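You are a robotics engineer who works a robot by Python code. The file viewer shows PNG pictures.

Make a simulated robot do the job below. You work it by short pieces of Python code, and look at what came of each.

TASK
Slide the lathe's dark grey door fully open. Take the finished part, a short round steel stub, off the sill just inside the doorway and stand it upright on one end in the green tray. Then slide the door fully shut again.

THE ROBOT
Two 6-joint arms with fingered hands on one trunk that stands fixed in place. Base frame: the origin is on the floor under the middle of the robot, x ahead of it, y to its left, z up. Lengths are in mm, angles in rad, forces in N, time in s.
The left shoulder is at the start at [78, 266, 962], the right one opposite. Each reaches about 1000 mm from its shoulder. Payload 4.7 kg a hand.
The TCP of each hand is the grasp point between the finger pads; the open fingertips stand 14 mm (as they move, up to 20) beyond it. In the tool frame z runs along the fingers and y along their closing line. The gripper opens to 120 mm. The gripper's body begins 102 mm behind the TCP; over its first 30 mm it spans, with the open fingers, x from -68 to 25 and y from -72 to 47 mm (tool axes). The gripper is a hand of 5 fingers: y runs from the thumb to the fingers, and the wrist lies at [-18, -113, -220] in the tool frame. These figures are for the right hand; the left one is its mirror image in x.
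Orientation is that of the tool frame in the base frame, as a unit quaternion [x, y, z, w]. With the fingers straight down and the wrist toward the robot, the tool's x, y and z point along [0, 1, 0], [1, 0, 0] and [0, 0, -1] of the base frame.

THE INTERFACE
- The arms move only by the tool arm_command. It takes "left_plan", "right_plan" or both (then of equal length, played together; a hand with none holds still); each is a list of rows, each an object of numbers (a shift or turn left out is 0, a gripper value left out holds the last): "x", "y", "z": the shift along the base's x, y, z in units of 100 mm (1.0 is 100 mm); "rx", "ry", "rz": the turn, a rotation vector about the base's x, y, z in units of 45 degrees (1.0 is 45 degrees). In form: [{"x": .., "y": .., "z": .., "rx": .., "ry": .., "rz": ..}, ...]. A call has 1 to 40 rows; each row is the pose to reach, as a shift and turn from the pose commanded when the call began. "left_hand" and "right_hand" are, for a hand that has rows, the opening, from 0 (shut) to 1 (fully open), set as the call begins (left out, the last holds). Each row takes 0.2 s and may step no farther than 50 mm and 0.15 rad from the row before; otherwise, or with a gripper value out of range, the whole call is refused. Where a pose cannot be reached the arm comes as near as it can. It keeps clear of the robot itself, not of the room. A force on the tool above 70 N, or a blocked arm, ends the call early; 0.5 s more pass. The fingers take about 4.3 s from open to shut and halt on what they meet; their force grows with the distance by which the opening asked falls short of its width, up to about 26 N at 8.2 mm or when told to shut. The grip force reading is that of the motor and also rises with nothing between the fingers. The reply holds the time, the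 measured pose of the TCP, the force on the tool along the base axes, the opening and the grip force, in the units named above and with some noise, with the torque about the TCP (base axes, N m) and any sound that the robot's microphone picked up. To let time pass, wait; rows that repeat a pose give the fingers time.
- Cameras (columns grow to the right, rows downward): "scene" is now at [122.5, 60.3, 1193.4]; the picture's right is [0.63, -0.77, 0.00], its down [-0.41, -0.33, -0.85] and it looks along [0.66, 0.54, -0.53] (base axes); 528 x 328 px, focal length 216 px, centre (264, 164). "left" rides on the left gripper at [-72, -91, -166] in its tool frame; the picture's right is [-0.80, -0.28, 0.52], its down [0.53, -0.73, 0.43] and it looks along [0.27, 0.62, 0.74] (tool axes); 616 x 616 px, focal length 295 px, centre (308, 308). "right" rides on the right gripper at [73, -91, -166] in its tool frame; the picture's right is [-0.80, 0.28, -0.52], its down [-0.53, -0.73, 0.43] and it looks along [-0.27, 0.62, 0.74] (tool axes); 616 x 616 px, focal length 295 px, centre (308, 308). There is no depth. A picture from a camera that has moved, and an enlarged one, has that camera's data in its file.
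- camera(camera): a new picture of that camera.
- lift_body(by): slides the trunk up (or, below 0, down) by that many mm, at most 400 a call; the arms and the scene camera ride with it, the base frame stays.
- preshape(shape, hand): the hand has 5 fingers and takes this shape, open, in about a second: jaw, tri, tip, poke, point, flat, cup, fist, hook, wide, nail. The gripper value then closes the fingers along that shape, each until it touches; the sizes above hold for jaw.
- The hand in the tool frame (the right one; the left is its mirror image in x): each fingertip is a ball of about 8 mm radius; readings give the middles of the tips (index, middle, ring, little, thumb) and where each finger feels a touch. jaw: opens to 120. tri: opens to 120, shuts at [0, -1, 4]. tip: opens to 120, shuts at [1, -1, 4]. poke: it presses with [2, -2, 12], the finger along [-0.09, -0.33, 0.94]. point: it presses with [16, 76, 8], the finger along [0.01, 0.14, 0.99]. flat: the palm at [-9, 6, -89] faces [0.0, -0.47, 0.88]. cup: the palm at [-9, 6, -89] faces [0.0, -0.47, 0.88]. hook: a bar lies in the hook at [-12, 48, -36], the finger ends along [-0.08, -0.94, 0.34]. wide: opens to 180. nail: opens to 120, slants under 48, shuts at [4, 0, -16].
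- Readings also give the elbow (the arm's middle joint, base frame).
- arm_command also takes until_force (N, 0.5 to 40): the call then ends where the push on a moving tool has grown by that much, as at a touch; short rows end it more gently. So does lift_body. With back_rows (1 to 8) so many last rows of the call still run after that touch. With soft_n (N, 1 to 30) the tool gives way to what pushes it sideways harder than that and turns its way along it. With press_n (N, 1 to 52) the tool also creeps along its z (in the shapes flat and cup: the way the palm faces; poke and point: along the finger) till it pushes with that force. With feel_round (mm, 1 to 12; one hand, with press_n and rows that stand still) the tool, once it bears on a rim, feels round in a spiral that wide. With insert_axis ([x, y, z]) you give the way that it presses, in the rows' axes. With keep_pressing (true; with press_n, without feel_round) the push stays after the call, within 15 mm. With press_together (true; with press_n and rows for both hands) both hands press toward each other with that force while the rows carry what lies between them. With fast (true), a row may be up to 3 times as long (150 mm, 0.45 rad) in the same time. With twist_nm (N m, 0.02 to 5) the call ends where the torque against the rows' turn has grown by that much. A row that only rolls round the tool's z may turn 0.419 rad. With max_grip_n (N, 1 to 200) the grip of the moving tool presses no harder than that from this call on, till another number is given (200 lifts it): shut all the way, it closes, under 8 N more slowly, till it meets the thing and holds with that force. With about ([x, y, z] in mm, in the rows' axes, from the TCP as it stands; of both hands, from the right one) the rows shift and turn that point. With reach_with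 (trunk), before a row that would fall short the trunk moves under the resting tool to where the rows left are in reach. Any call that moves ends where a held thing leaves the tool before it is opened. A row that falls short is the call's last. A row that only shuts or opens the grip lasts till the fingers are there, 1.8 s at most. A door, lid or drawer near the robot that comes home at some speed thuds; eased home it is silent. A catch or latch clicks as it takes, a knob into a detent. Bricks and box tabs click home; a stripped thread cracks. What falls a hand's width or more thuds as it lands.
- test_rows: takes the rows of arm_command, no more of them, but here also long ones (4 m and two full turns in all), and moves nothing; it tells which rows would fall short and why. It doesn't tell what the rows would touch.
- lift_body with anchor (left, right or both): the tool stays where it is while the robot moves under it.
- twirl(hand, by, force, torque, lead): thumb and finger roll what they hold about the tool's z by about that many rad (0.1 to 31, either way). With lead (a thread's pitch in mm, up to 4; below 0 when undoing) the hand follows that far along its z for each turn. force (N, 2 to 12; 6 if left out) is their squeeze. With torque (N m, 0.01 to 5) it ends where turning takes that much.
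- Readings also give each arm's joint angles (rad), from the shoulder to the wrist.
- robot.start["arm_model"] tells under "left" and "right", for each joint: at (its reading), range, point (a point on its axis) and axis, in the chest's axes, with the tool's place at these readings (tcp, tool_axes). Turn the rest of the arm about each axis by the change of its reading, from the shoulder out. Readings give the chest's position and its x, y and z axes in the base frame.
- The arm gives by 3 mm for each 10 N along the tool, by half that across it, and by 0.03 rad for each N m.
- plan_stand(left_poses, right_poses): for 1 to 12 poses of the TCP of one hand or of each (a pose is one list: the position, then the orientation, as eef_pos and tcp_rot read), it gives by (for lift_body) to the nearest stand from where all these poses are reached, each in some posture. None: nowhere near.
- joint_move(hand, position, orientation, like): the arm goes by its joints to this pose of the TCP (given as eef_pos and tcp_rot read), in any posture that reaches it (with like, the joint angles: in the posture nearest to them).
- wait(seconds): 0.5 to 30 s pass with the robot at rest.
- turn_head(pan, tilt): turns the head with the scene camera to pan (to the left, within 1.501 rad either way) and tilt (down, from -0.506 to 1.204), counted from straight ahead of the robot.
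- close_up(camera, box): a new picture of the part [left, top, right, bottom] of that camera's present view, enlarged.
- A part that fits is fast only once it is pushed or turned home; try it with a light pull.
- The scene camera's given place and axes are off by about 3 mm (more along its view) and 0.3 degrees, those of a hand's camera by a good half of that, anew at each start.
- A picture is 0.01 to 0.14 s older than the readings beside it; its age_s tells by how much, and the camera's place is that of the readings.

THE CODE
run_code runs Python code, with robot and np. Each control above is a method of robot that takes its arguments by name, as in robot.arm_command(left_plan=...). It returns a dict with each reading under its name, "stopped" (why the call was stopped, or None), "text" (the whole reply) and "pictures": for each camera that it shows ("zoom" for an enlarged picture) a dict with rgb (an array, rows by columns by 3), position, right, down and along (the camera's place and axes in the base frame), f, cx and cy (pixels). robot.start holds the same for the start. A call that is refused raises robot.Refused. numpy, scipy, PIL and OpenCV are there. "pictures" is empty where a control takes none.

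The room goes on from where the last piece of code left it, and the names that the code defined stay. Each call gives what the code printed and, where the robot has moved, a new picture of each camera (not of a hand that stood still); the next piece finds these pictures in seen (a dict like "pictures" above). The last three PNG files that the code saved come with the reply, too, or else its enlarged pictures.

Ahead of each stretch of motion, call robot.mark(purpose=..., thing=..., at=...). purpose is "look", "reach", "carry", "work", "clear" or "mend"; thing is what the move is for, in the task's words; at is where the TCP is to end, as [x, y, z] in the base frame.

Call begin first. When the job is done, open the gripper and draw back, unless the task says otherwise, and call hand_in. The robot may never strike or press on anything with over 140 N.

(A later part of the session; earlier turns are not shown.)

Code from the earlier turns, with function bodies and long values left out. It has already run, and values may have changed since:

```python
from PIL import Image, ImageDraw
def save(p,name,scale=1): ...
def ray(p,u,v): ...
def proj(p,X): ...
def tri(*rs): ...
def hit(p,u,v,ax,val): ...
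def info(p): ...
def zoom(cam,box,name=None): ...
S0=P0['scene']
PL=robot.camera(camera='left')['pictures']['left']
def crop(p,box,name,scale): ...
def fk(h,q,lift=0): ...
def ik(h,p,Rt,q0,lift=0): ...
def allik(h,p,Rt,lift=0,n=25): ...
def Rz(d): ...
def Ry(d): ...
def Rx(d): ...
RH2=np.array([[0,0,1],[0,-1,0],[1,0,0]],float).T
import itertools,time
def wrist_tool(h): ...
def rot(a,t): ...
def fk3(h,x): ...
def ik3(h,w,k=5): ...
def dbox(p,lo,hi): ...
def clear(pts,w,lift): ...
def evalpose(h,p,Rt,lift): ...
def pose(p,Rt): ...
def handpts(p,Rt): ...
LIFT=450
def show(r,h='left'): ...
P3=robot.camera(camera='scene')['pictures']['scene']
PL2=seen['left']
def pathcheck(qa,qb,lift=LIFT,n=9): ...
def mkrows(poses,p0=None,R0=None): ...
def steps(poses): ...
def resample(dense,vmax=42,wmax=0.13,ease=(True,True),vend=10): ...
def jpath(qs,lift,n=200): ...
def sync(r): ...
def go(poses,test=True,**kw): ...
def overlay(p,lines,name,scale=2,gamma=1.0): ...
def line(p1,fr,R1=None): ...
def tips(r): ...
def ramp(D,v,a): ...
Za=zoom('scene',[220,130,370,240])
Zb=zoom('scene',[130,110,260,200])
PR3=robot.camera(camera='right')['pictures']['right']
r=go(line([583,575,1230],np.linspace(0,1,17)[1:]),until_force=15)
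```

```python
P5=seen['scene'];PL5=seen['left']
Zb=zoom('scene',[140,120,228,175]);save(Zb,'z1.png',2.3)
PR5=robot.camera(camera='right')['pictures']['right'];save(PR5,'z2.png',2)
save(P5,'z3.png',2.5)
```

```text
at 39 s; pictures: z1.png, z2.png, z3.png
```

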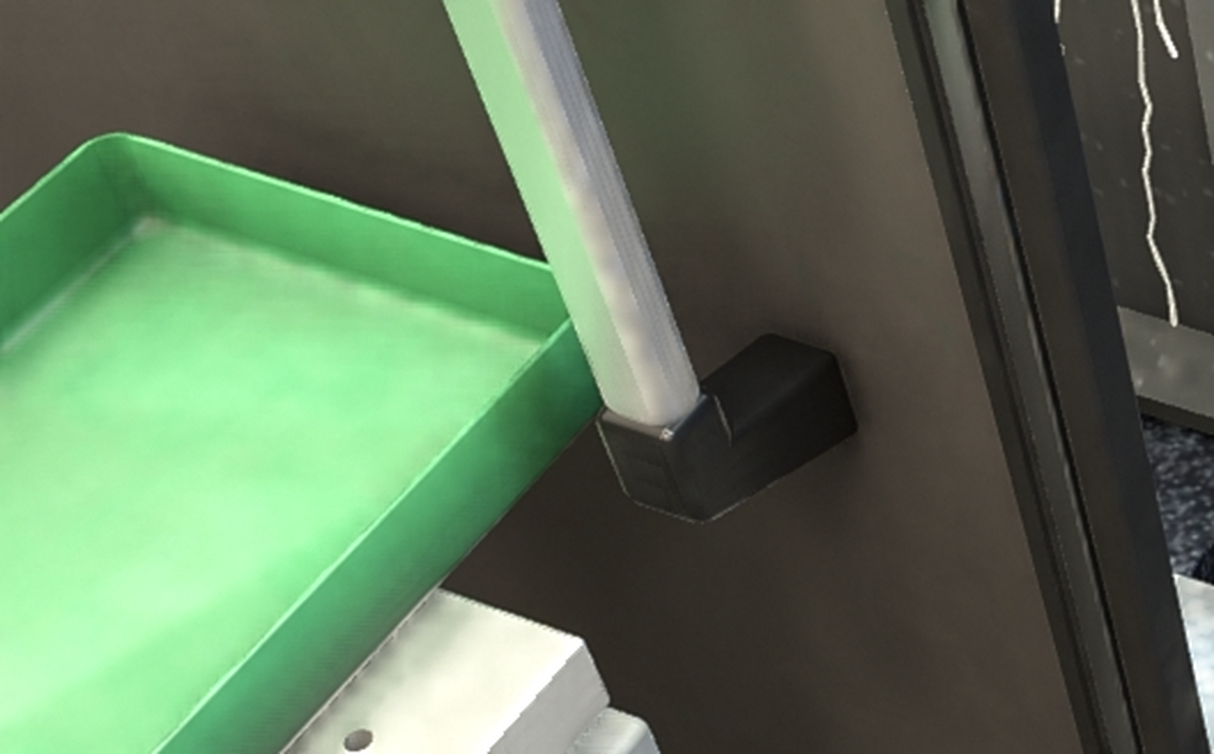

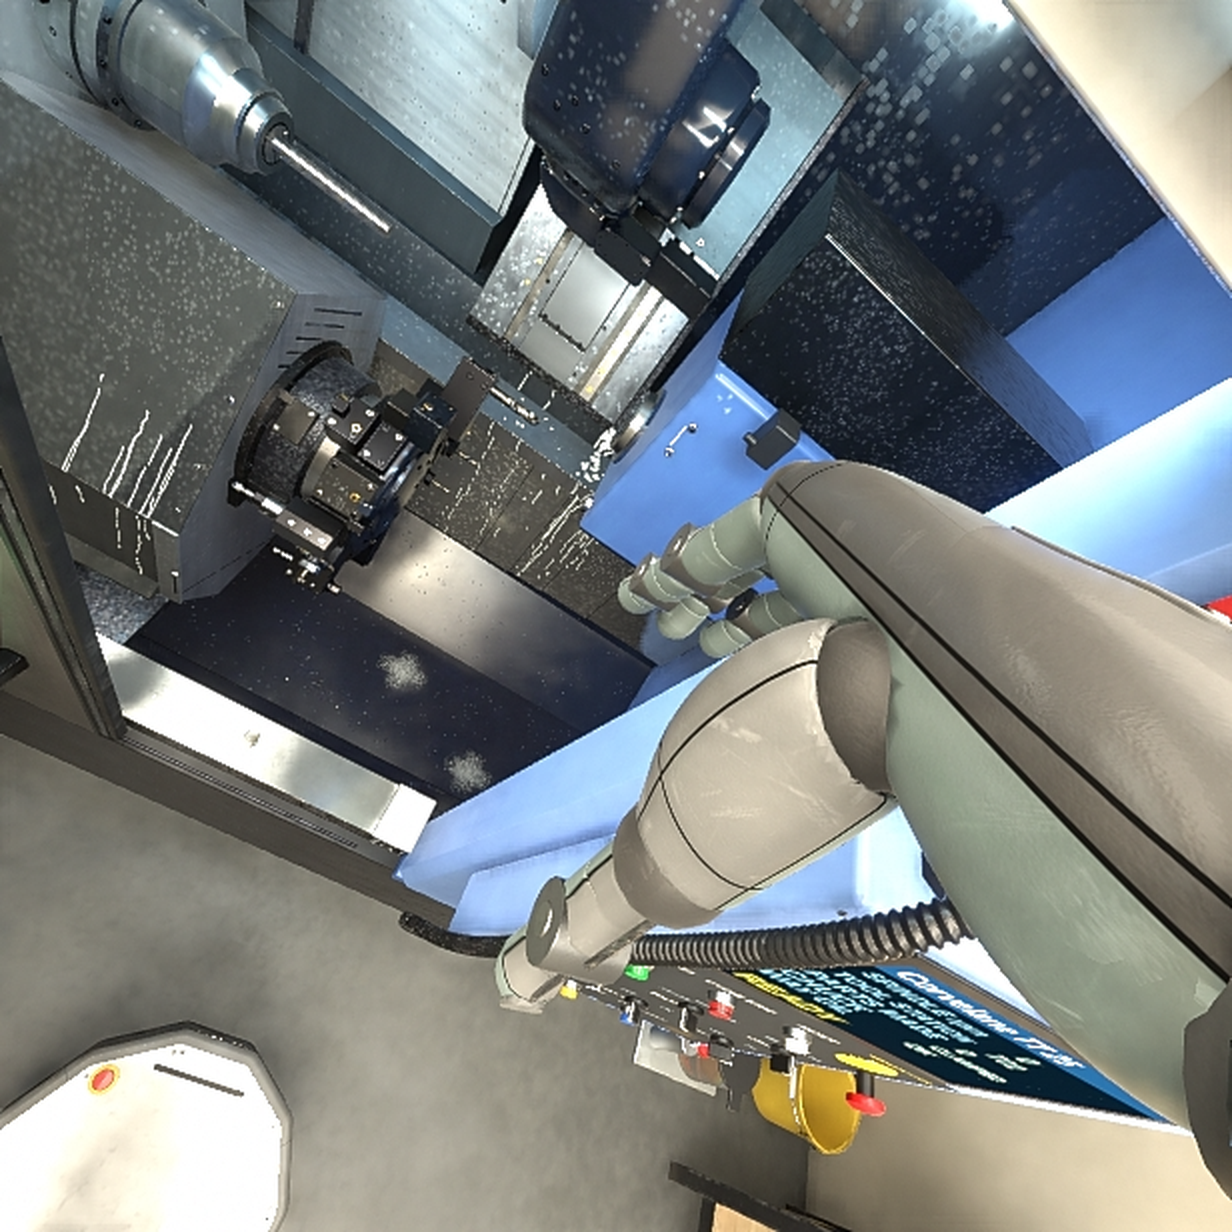

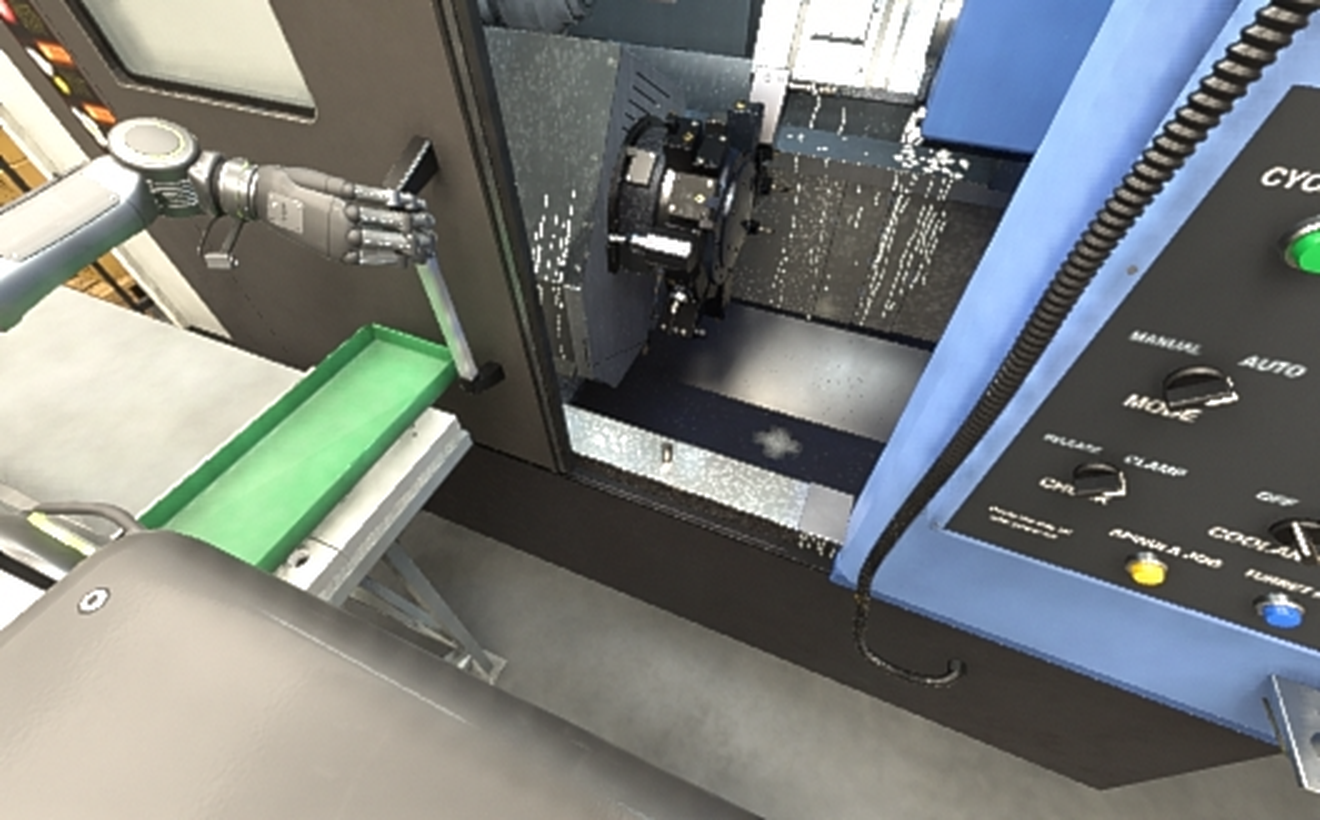

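```python
k=2.3
print('foot top left',hit(Zb,598/k,420/k,0,574),'foot bottom left',hit(Zb,630/k,498/k,0,574),'foot top right',hit(Zb,667/k,436/k,0,574))
for uv in [(568,320),(420,478),(160,748)]: print('rim',hit(Zb,uv[0]/k,uv[1]/k,2,996.5))
for uv in [(600,412),(445,585),(285,750)]: print('bottom edge',hit(Zb,uv[0]/k,uv[1]/k,2,954))
for uv in [(125,133),(550,265)]: print('far rim',hit(Zb,uv[0]/k,uv[1]/k,2,996.5))
ZT0=Zb
```

```text
foot top left [574.  579.1 988.4] foot bottom left [574.  578.6 954.6] foot top right [574.  553.3 991.8]
rim [599.9 606.6 996.5]
rim [528.8 604.9 996.5]
rim [421.2 604.1 996.5]
bottom edge [601.5 610.4 954. ]
bottom edge [523.4 608.4 954. ]
bottom edge [454.6 609.8 954. ]
far rim [616.4 792.8 996.5]
far rim [618.1 627.  996.5]
at 39 s; pictures: none, as the robot has not moved
```

```python
robot.mark(purpose='work',thing="lathe's door (slide it open)",at=[583,597,1230])
r=go(line([583,597,1230],np.linspace(0,1,9)[1:]),until_force=12);show(r);print(tips(r))
Zb=zoom('scene',[140,120,228,175]);save(Zb,'z1.png',2.3)
```

```text
stopped None t 40.9
  eef_pos [583.5, 593.0, 1230.4]
  tcp_rot [0.845, -0.156, 0.504, 0.087]
  contact_force [3.1, -13.6, 0.4]
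  ft_torque [0.35, 0.04, 0.06]
  grip_width 18.7
  gripper_force 26.2
  joint angles [0.113, 1.386, 0.0, 1.398, 2.498, -1.262, -2.618]
  elbow [127.9, 685.7, 1337.0]
 * left_touch [[-8.1, 17.2, 3.7], [12.1, 14.1, 2.9], [32.7, 10.8, -0.3], [51.4, 14.0, -15.8], [0.2, -12.9, 5.7]]
 * left joints allow a turn about the tool's z of [0.873, -0.524]
  chest [5.2, 1.7, 1409.9]
[[ 577.8  571.4 1220.8]
 [ 587.3  570.4 1238.4]
 [ 592.8  571.6 1258.7]
 [ 588.8  571.1 1282.5]
 [ 591.9  610.3 1227.9]]
at 41 s; pictures: scene, left, z1.png
```

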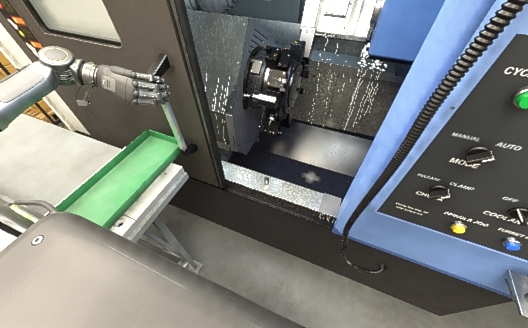

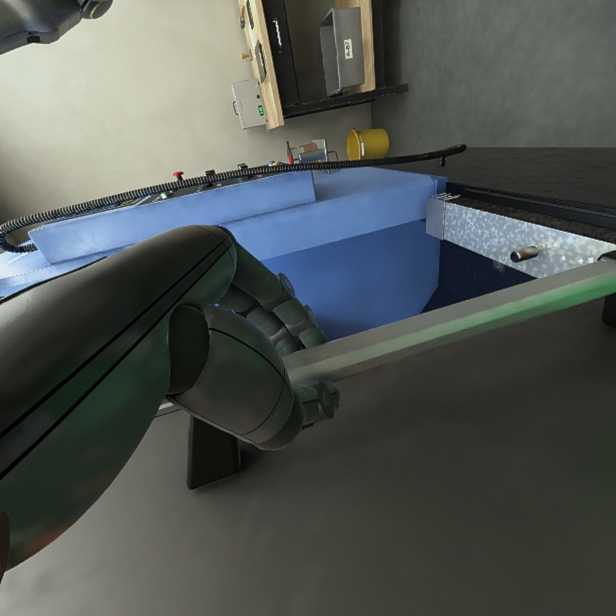

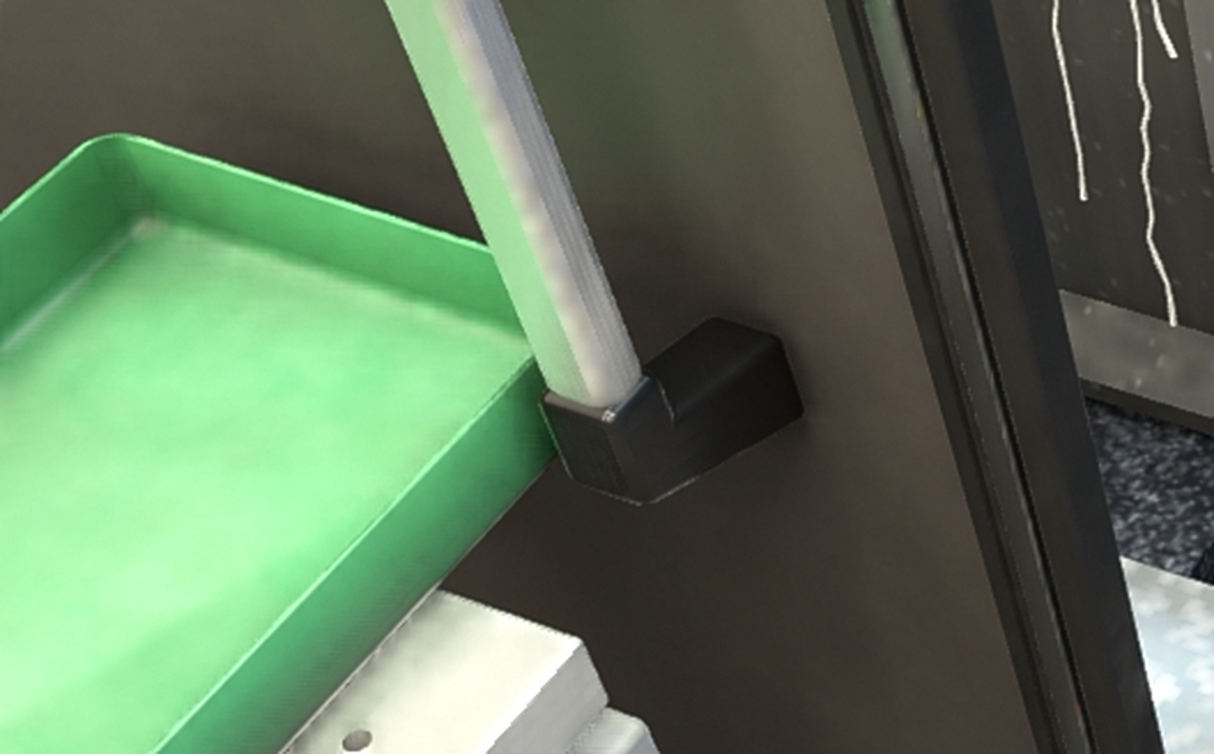

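```python
PL6=seen['left'];P6=seen['scene']
ZS1=zoom('scene',[223,155,311,210]);ZL1=zoom('left',[475,205,578,308]);ZR1=zoom('right',[75,320,178,423])
ZT1=Zb
robot.mark(purpose='look',thing="end of the door's track and the green tray",at=[583,597,1230])
r=robot.turn_head(pan=0.95,tilt=0.6)
P7=robot.camera(camera='scene')['pictures']['scene'];save(P7,'z1.png',2.5)
print(proj(P7,[650,1680,660]),proj(P7,[650,1430,660]))
```

```text
[207.9 151.4] [220.7 164.6]
at 42 s; pictures: scene, z1.png
```

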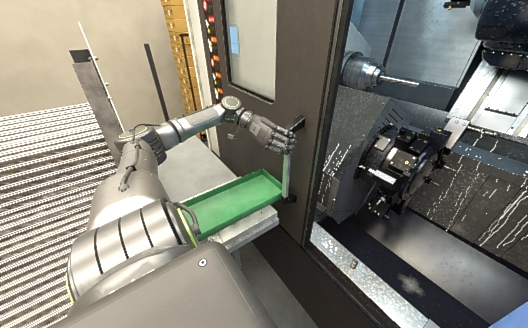

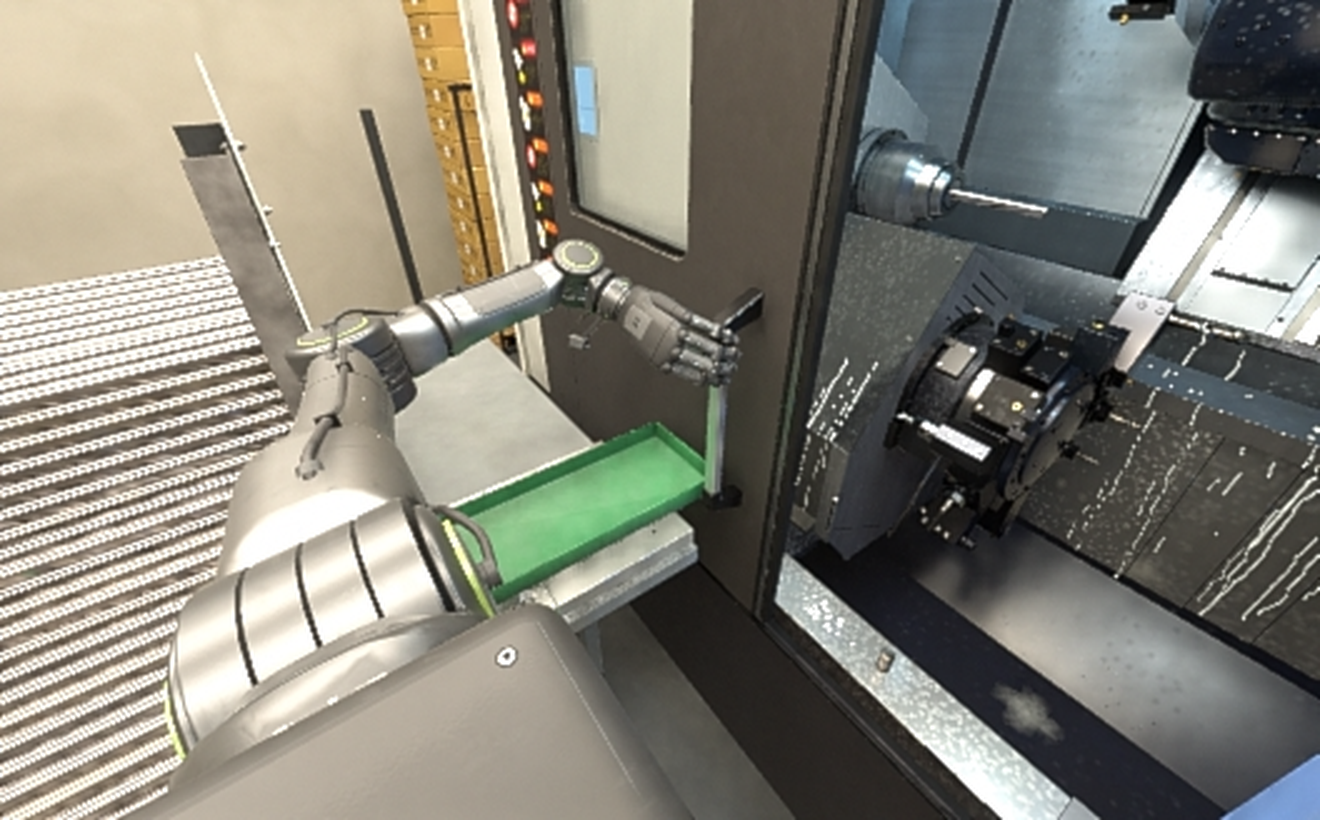

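```python
Z=zoom('scene',[170,120,258,175]);save(Z,'z1.png',2.3)
Zt=zoom('scene',[165,160,305,260]);save(Zt,'z2.png',2.3)
a=np.asarray(PL2['rgb']);im=Image.fromarray((255*(a/255.)**0.5).astype(np.uint8)).crop((200,390,400,530));im.resize((1200,840),Image.BICUBIC).save('z3.png')
```

```text
at 42 s; pictures: z1.png, z2.png, z3.png
```

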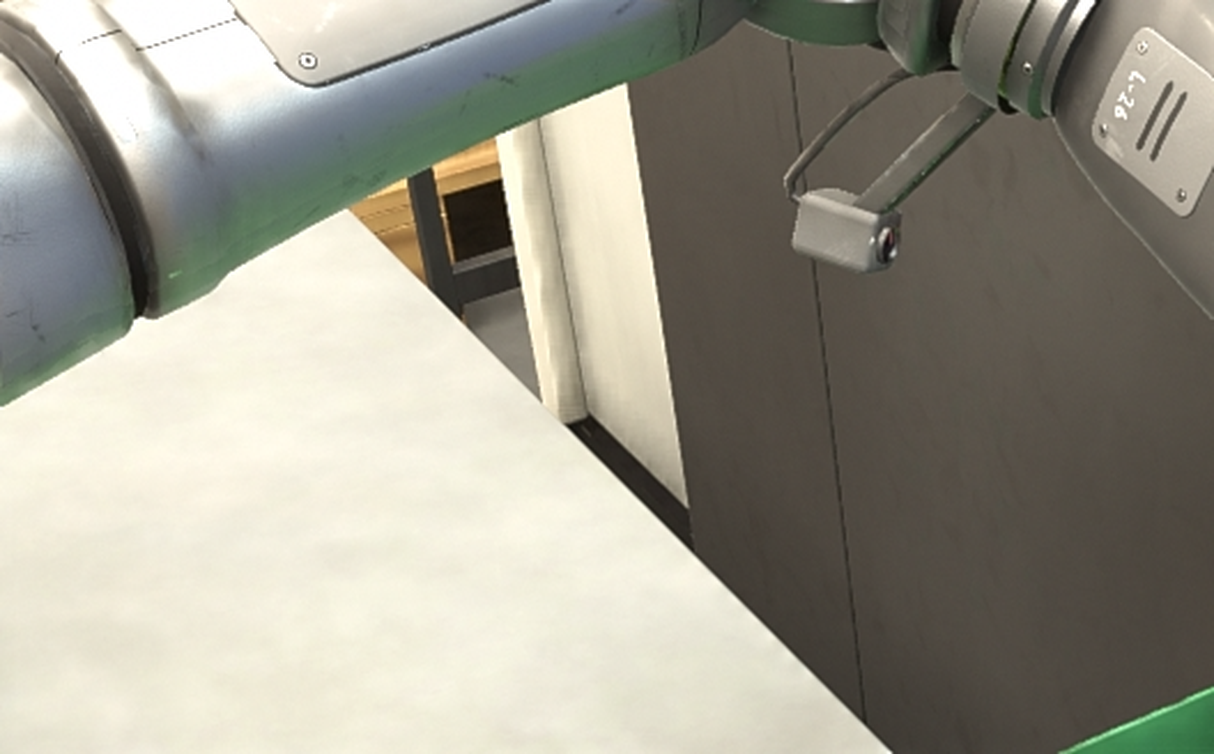

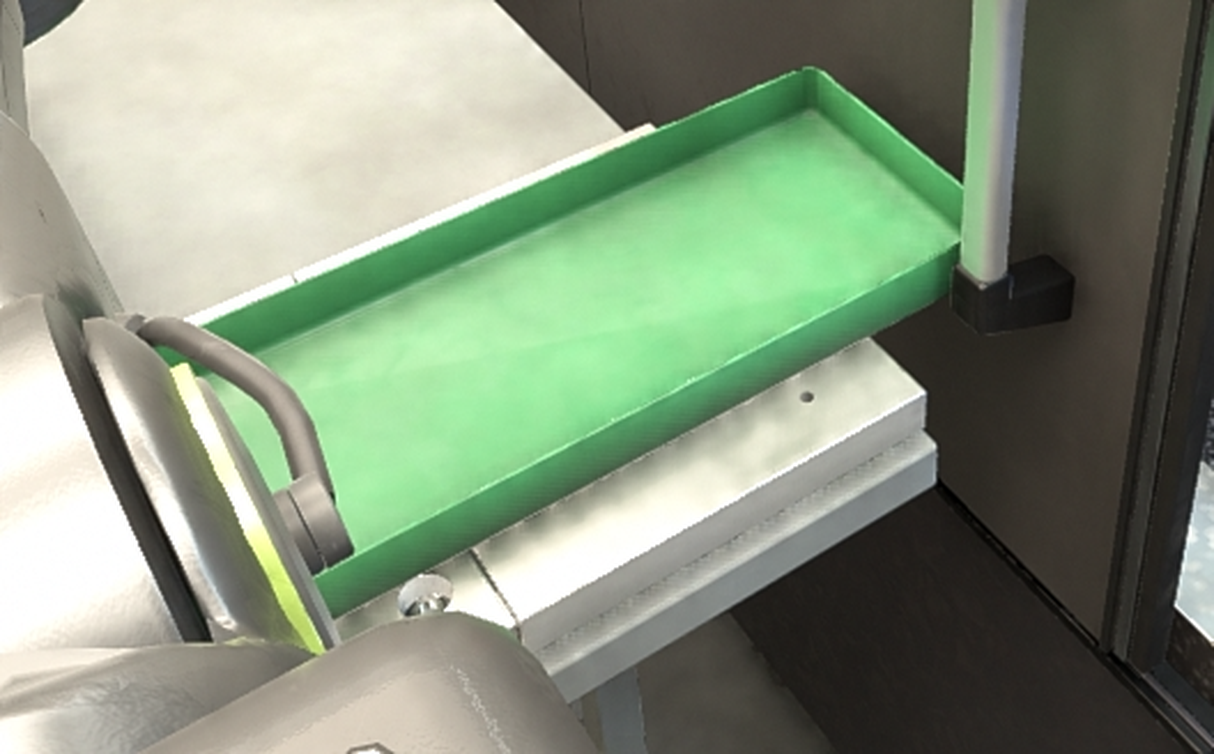

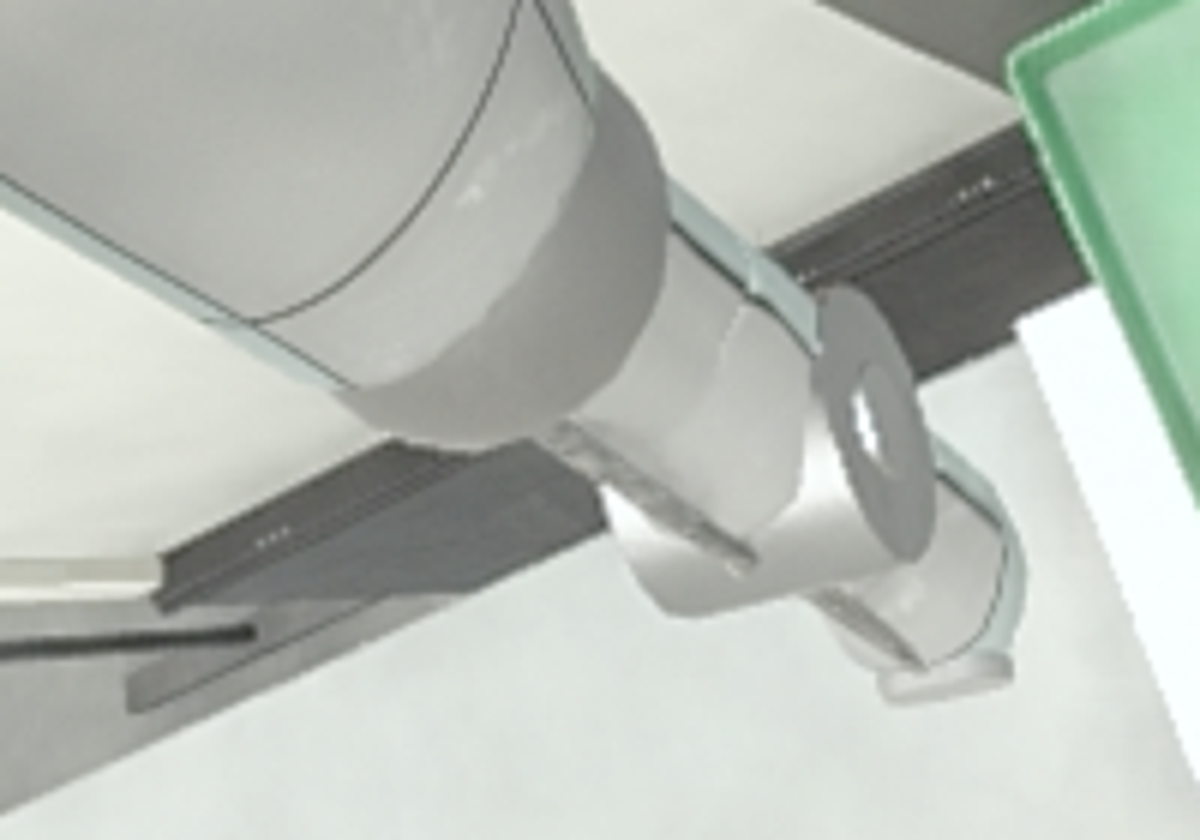

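```python
Za=zoom('scene',[225,160,313,215]);save(Za,'z1.png',2.3)
robot.mark(purpose='work',thing="lathe's door (slide it open)",at=[583,606,1230])
r=go(line([583,606,1230],np.linspace(0,1,7)[1:]),until_force=9);show(r);print(tips(r))
Zb=zoom('scene',[225,160,313,215]);save(Zb,'z2.png',2.3)
```

```text
stopped None t 44.2
  eef_pos [583.7, 599.8, 1231.6]
  tcp_rot [0.845, -0.157, 0.504, 0.086]
  contact_force [2.5, -15.0, 0.1]
  ft_torque [0.4, 0.04, 0.1]
  grip_width 18.7
  gripper_force 26.0
  joint angles [0.124, 1.382, 0.0, 1.365, 2.494, -1.29, -2.628]
  elbow [130.0, 684.3, 1336.1]
 * left_touch [[-8.4, 17.6, 4.4], [11.8, 13.9, 3.9], [31.7, 11.1, 0.4], [50.9, 13.8, -16.6], [-0.1, -13.3, 4.6]]
 * left joints allow a turn about the tool's z of [0.873, -0.524]
  chest [5.1, 0.8, 1409.5]
[[ 577.9  578.3 1221.9]
 [ 587.5  577.2 1239.5]
 [ 593.   578.3 1259.9]
 [ 589.   577.8 1283.6]
 [ 592.2  617.1 1229.1]]
at 44 s; pictures: scene, left, z1.png, z2.png
```

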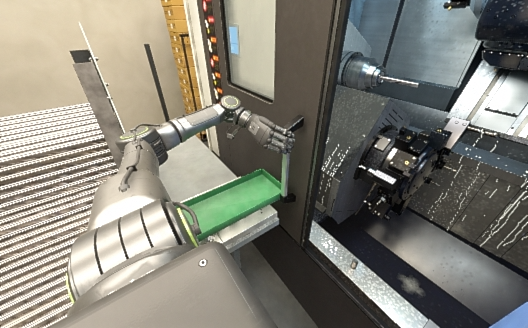

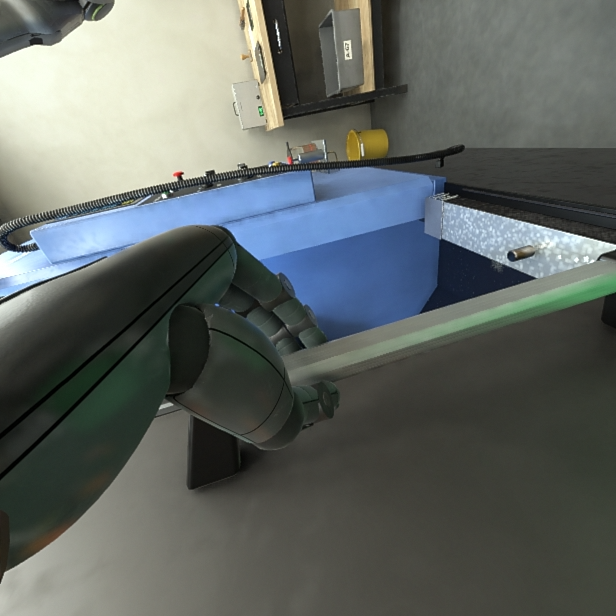

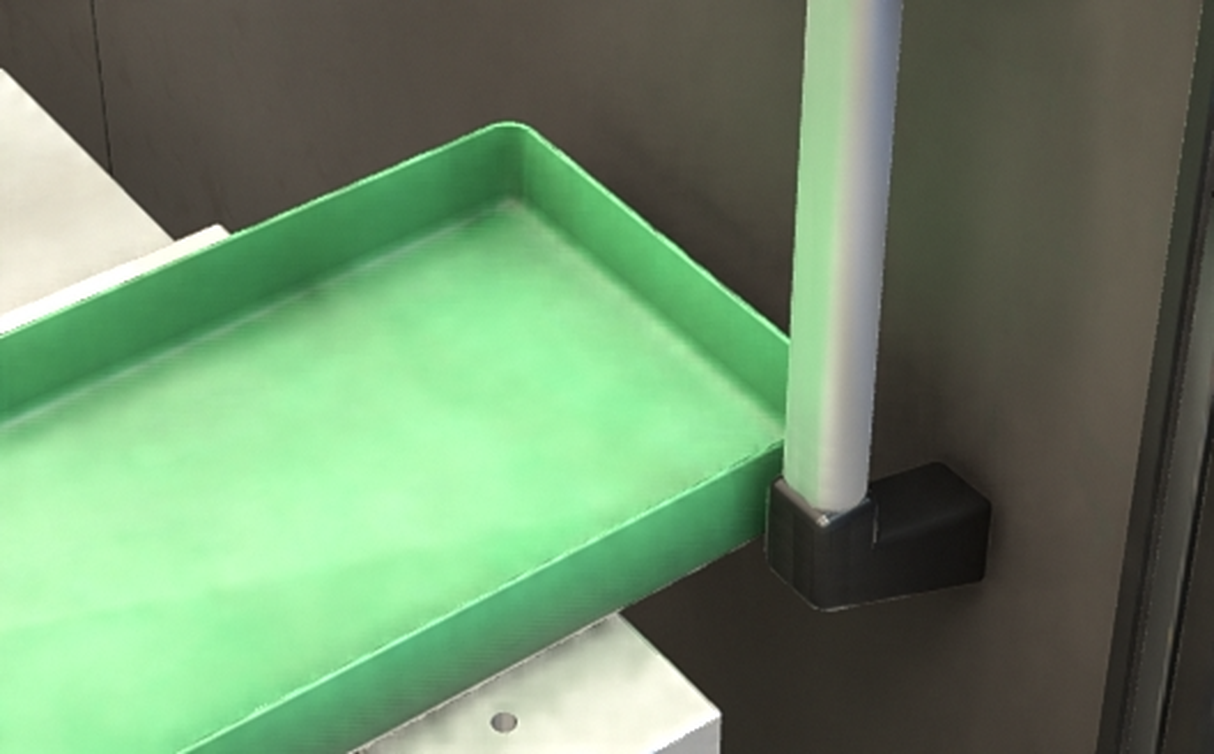

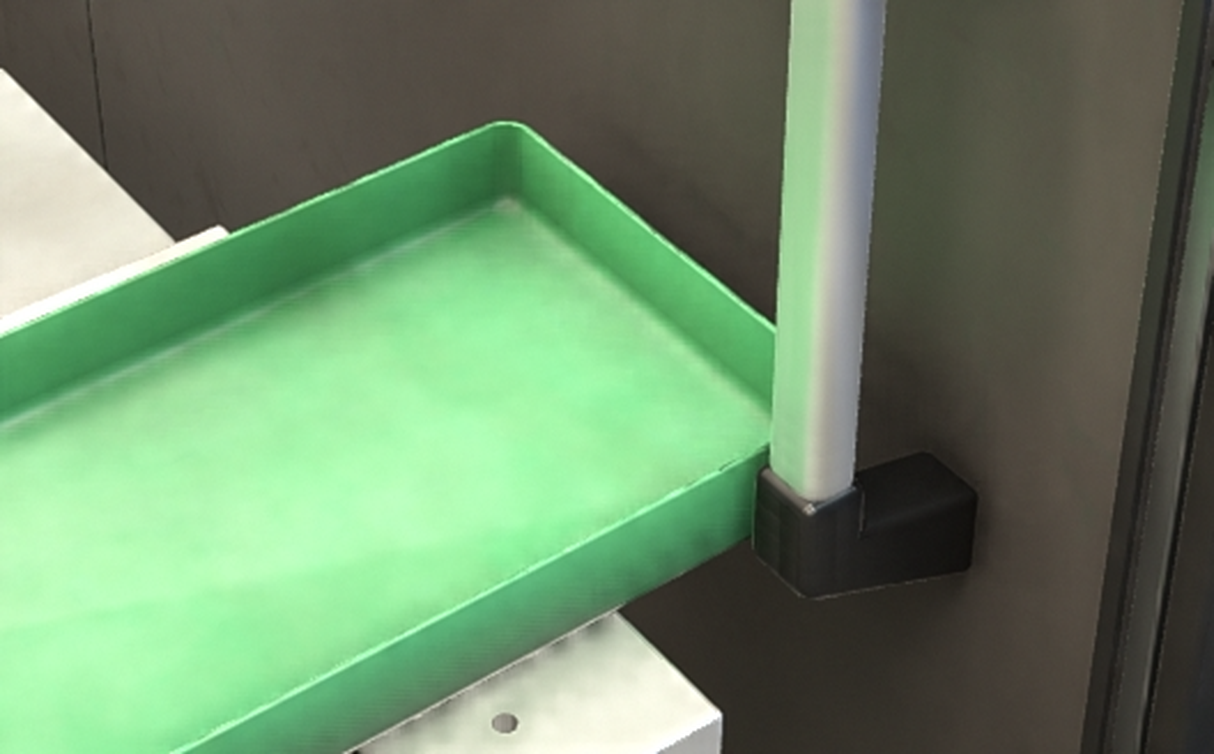

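```python
import cv2
def shift(A,B,box):
    a=cv2.cvtColor(np.asarray(A['rgb']),cv2.COLOR_RGB2GRAY).astype(np.float32)[box[1]:box[3],box[0]:box[2]];b=cv2.cvtColor(np.asarray(B['rgb']),cv2.COLOR_RGB2GRAY).astype(np.float32)[box[1]:box[3],box[0]:box[2]]
    W=np.eye(2,3,dtype=np.float32);cv2.findTransformECC(a,b,W,cv2.MOTION_TRANSLATION);return W[:,2]
print('tray corner px',shift(Za,Zb,(180,35,270,85)),'table px',shift(Za,Zb,(270,270,325,325)),'mm/px',1050/Za['f'])
TA=Za;TB=Zb
for uv in [(540,135),(660,235),(788,340)]: print('far rim',hit(Za,uv[0]/k,uv[1]/k,2,996.5))
for uv in [(780,441),(500,585),(180,751)]: print('near rim',hit(Za,uv[0]/k,uv[1]/k,2,996.5))
for uv in [(480,128),(235,233),(2,334)]: print('left rim',hit(Za,uv[0]/k,uv[1]/k,2,996.5))
print('foot front-left edge',hit(Zb,754/k,480/k,1,606),hit(Zb,752/k,545/k,1,606))
print('foot corner',tri(ray(Za,823/k,521/k),ray(ZT1,608/k,417/k)),hit(Za,823/k,521/k,0,575),hit(ZT1,608/k,417/k,0,575))
print('far-left corner',tri(ray(Za,508/k,122/k),ray(ZT1,118/k,133/k),ray(PL2,737/2,799/2),ray(S0,978/5,455/5)))
for uv in [(720,577),(555,686)]: print('far rim PL',hit(PL,uv[0]/2,uv[1]/2,2,996.5))
for uv in [(745,583),(900,848),(1122,1228)]: print('near rim PL',hit(PL,uv[0]/2,uv[1]/2,2,996.5))
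save(ZS1,'z1.png',2.3);save(ZL1,'z2.png',1.5);save(ZR1,'z3.png',1.5)
```

```text
tray corner px [-1.3 -0.3] table px [0.5 0.5] mm/px 0.8133230054221534
far rim [620.3 793.4 996.5]
far rim [619.7 720.2 996.5]
far rim [619.8 649.7 996.5]
near rim [585.6 612.3 996.5]
near rim [475.3 611.6 996.5]
near rim [363.2 610.4 996.5]
left rim [604.8 809.9 996.5]
left rim [499.1 808.4 996.5]
left rim [407.  806.5 996.5]
foot front-left edge [569.9 606.  992.9] [570.5 606.  964.3]
foot corner (array([613.1, 620. , 939.1]), [1.2, 1.2]) [575.  578.1 993.7] [575.  574.8 990.5]
far-left corner (array([616.8, 801.8, 995.3]), [5.1, 4.2, 1.0, 0.3])
far rim PL [615.7 620.8 996.5]
far rim PL [613.  783.8 996.5]
near rim PL [598.4 606.9 996.5]
near rim PL [398.1 607.7 996.5]
near rim PL [251.9 608.3 996.5]
at 44 s; pictures: z1.png, z2.png, z3.png
```

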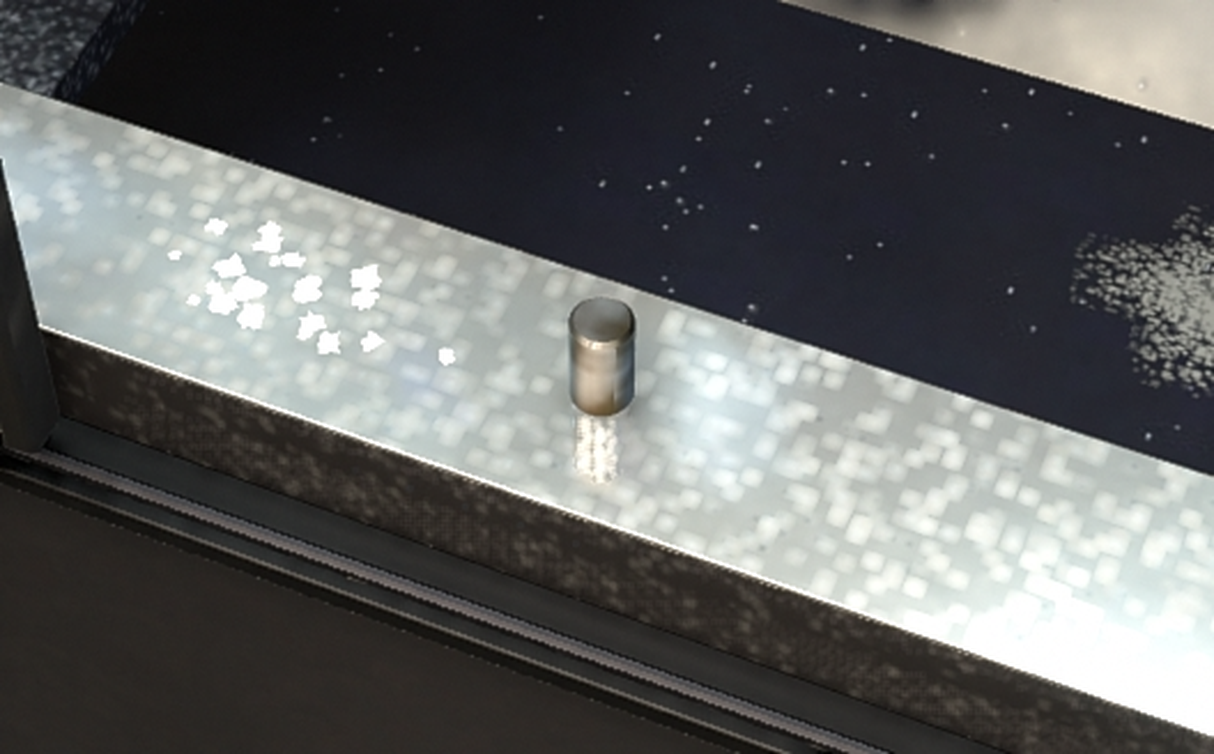

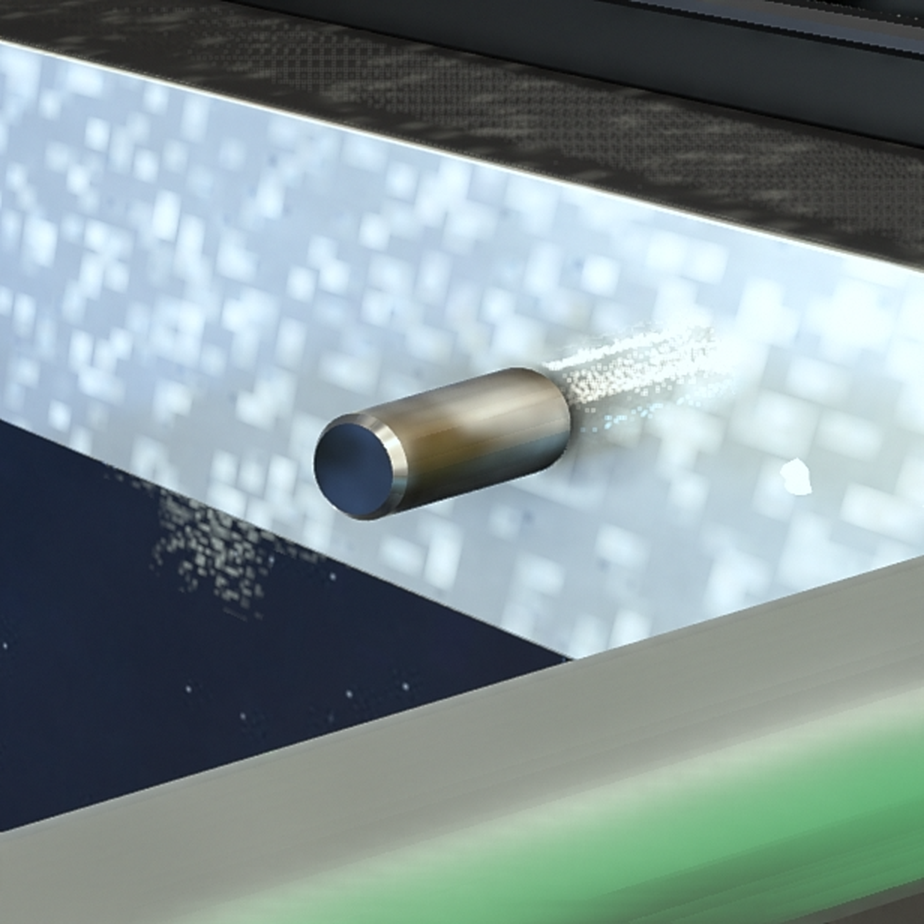

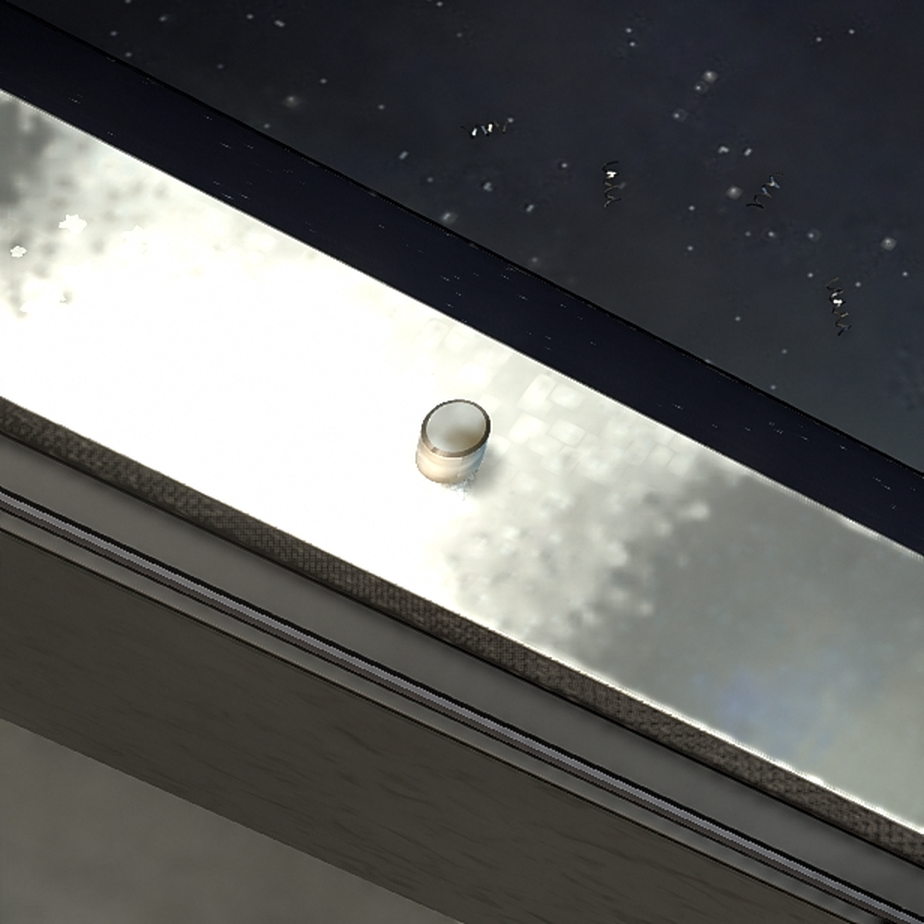

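```python
qn=np.array(r['left_joint angles'])
for pitch in (80,90,100):
  for x in (450,400,350):
    q,e=ik('left',np.array([x,608,982.]),Ry(pitch)@RH2,qn,LIFT);pts=fk('left',q,LIFT)[2]
    print(pitch,x,round(e,1),np.round(q,2).tolist(),pts[3],pts[5])
print()
for pitch,yaw,z in itertools.product((15,28),(0,10,20),(1120,1180,1230)):
    q=qn.copy();o=[]
    for y in (597,700,780,840):
        q,e=ik('left',np.array([583,y,z]),Rz(yaw)@Ry(pitch)@RH2,q,LIFT);o.append((round(e),np.round(q[[1,3,4,5,6]],2).tolist()))
    print(pitch,yaw,z,o[0],o[2],o[3])
top=tri(ray(ZS1,602/2.3,318/2.3),ray(ZL1,353/1.5,468/1.5),ray(ZR1,456/1.5,426/1.5));print('stub top',top)
```

```text
80 450 0.0 [0.02, 1.13, 0.0, 1.43, 1.79, -1.48, -1.8] [ 110.   652.8 1228.9] [ 429.4  721.4 1202.1]
80 400 0.0 [-0.15, 1.22, 0.0, 1.54, 1.9, -1.36, -1.83] [  61.5  668.4 1261.7] [ 379.4  721.4 1202.1]
80 350 0.0 [-0.33, 1.31, 0.0, 1.64, 2.01, -1.22, -1.9] [  21.2  679.6 1305.5] [ 329.4  721.4 1202.1]
90 450 0.0 [0.15, 1.06, 0.0, 1.32, 1.69, -1.69, -1.7] [ 151.   638.3 1212.2] [ 467.9  721.4 1202.4]
90 400 0.0 [-0.02, 1.15, 0.0, 1.46, 1.79, -1.59, -1.69] [  98.3  656.8 1235.6] [ 417.9  721.4 1202.4]
90 350 0.0 [-0.19, 1.24, 0.0, 1.57, 1.89, -1.46, -1.73] [  51.4  671.4 1271. ] [ 367.9  721.4 1202.4]
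100 450 0.0 [0.27, 1.0, 0.0, 1.2, 1.58, -1.89, -1.63] [ 194.4  619.7 1199.7] [ 505.9  721.4 1195.9]
100 400 0.0 [0.11, 1.07, 0.0, 1.35, 1.69, -1.8, -1.6] [ 138.7  640.8 1212.6] [ 455.9  721.4 1195.9]
100 350 0.0 [-0.05, 1.15, 0.0, 1.47, 1.79, -1.7, -1.6] [  87.   658.4 1237.7] [ 405.9  721.4 1195.9]

15 0 1120 (0, [1.2, 1.57, 2.63, -0.7, -2.97]) (22, [1.21, 0.81, 2.56, -1.29, -3.0]) (43, [1.21, 0.58, 2.48, -1.42, -3.0])
15 0 1180 (0, [1.36, 1.65, 2.81, -0.63, -3.0]) (5, [1.28, 0.86, 2.65, -1.29, -3.0]) (23, [1.27, 0.53, 2.49, -1.49, -3.0])
15 0 1230 (14, [1.46, 1.67, 2.86, -0.62, -2.95]) (0, [1.36, 0.93, 2.72, -1.26, -2.97]) (7, [1.3, 0.46, 2.47, -1.57, -3.0])
15 10 1120 (0, [1.21, 1.72, 2.61, -0.41, -2.91]) (14, [1.23, 1.03, 2.68, -0.99, -3.0]) (22, [1.22, 0.71, 2.58, -1.2, -3.0])
15 10 1180 (3, [1.38, 1.8, 2.86, -0.33, -3.0]) (5, [1.34, 1.11, 2.8, -0.94, -3.0]) (4, [1.29, 0.76, 2.65, -1.21, -3.0])
15 10 1230 (21, [1.48, 1.82, 2.86, -0.3, -2.9]) (7, [1.43, 1.14, 2.86, -0.94, -2.97]) (0, [1.37, 0.83, 2.72, -1.17, -2.96])
15 20 1120 (0, [1.18, 1.85, 2.18, -0.15, -2.47]) (11, [1.26, 1.23, 2.77, -0.66, -3.0]) (12, [1.24, 0.94, 2.7, -0.89, -3.0])
15 20 1180 (0, [1.38, 1.93, 2.86, -0.04, -2.98]) (13, [1.37, 1.29, 2.86, -0.64, -2.99]) (2, [1.34, 1.04, 2.82, -0.84, -3.0])
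15 20 1230 (0, [1.6, 1.97, 1.45, 0.15, -1.4]) (0, [1.52, 1.37, 0.04, 0.59, -0.01]) (0, [1.44, 1.1, -0.22, 0.81, 0.15])
28 0 1120 (0, [1.26, 1.59, 2.37, -0.75, -2.55]) (0, [1.22, 0.76, 2.37, -1.38, -2.85]) (17, [1.2, 0.3, 2.18, -1.6, -3.0])
28 0 1180 (0, [1.42, 1.65, 2.53, -0.7, -2.55]) (0, [1.32, 0.86, 2.44, -1.34, -2.76]) (6, [1.26, 0.17, 2.08, -1.71, -3.0])
28 0 1230 (0, [1.57, 1.68, 2.72, -0.66, -2.62]) (0, [1.39, 0.91, 2.49, -1.34, -2.69]) (2, [1.3, 0.17, 2.04, -1.75, -2.94])
28 10 1120 (0, [1.29, 1.73, 2.24, -0.49, -2.34]) (0, [1.27, 1.03, 2.49, -1.04, -2.74]) (0, [1.23, 0.59, 2.35, -1.33, -2.85])
28 10 1180 (0, [1.47, 1.79, 2.47, -0.41, -2.41]) (0, [1.38, 1.1, 2.57, -1.0, -2.68]) (0, [1.32, 0.72, 2.41, -1.29, -2.74])
28 10 1230 (2, [1.66, 1.81, 2.86, -0.36, -2.65]) (0, [1.48, 1.14, 2.64, -0.99, -2.64]) (0, [1.39, 0.78, 2.45, -1.28, -2.67])
28 20 1120 (0, [1.28, 1.85, 1.72, -0.3, -1.78]) (0, [1.31, 1.23, 2.53, -0.72, -2.64]) (0, [1.27, 0.92, 2.48, -0.96, -2.71])
28 20 1180 (0, [1.48, 1.91, 1.85, -0.19, -1.73]) (0, [1.44, 1.3, 2.65, -0.68, -2.61]) (0, [1.38, 1.0, 2.54, -0.93, -2.64])
28 20 1230 (3, [1.71, 1.93, 2.86, -0.07, -2.56]) (0, [1.57, 1.33, 2.8, -0.67, -2.63]) (0, [1.47, 1.04, 2.6, -0.92, -2.59])
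stub top (array([746. , 278.8, 741.5]), [4.4, 5.0, 1.9])
at 44 s; pictures: none, as the robot has not moved
```

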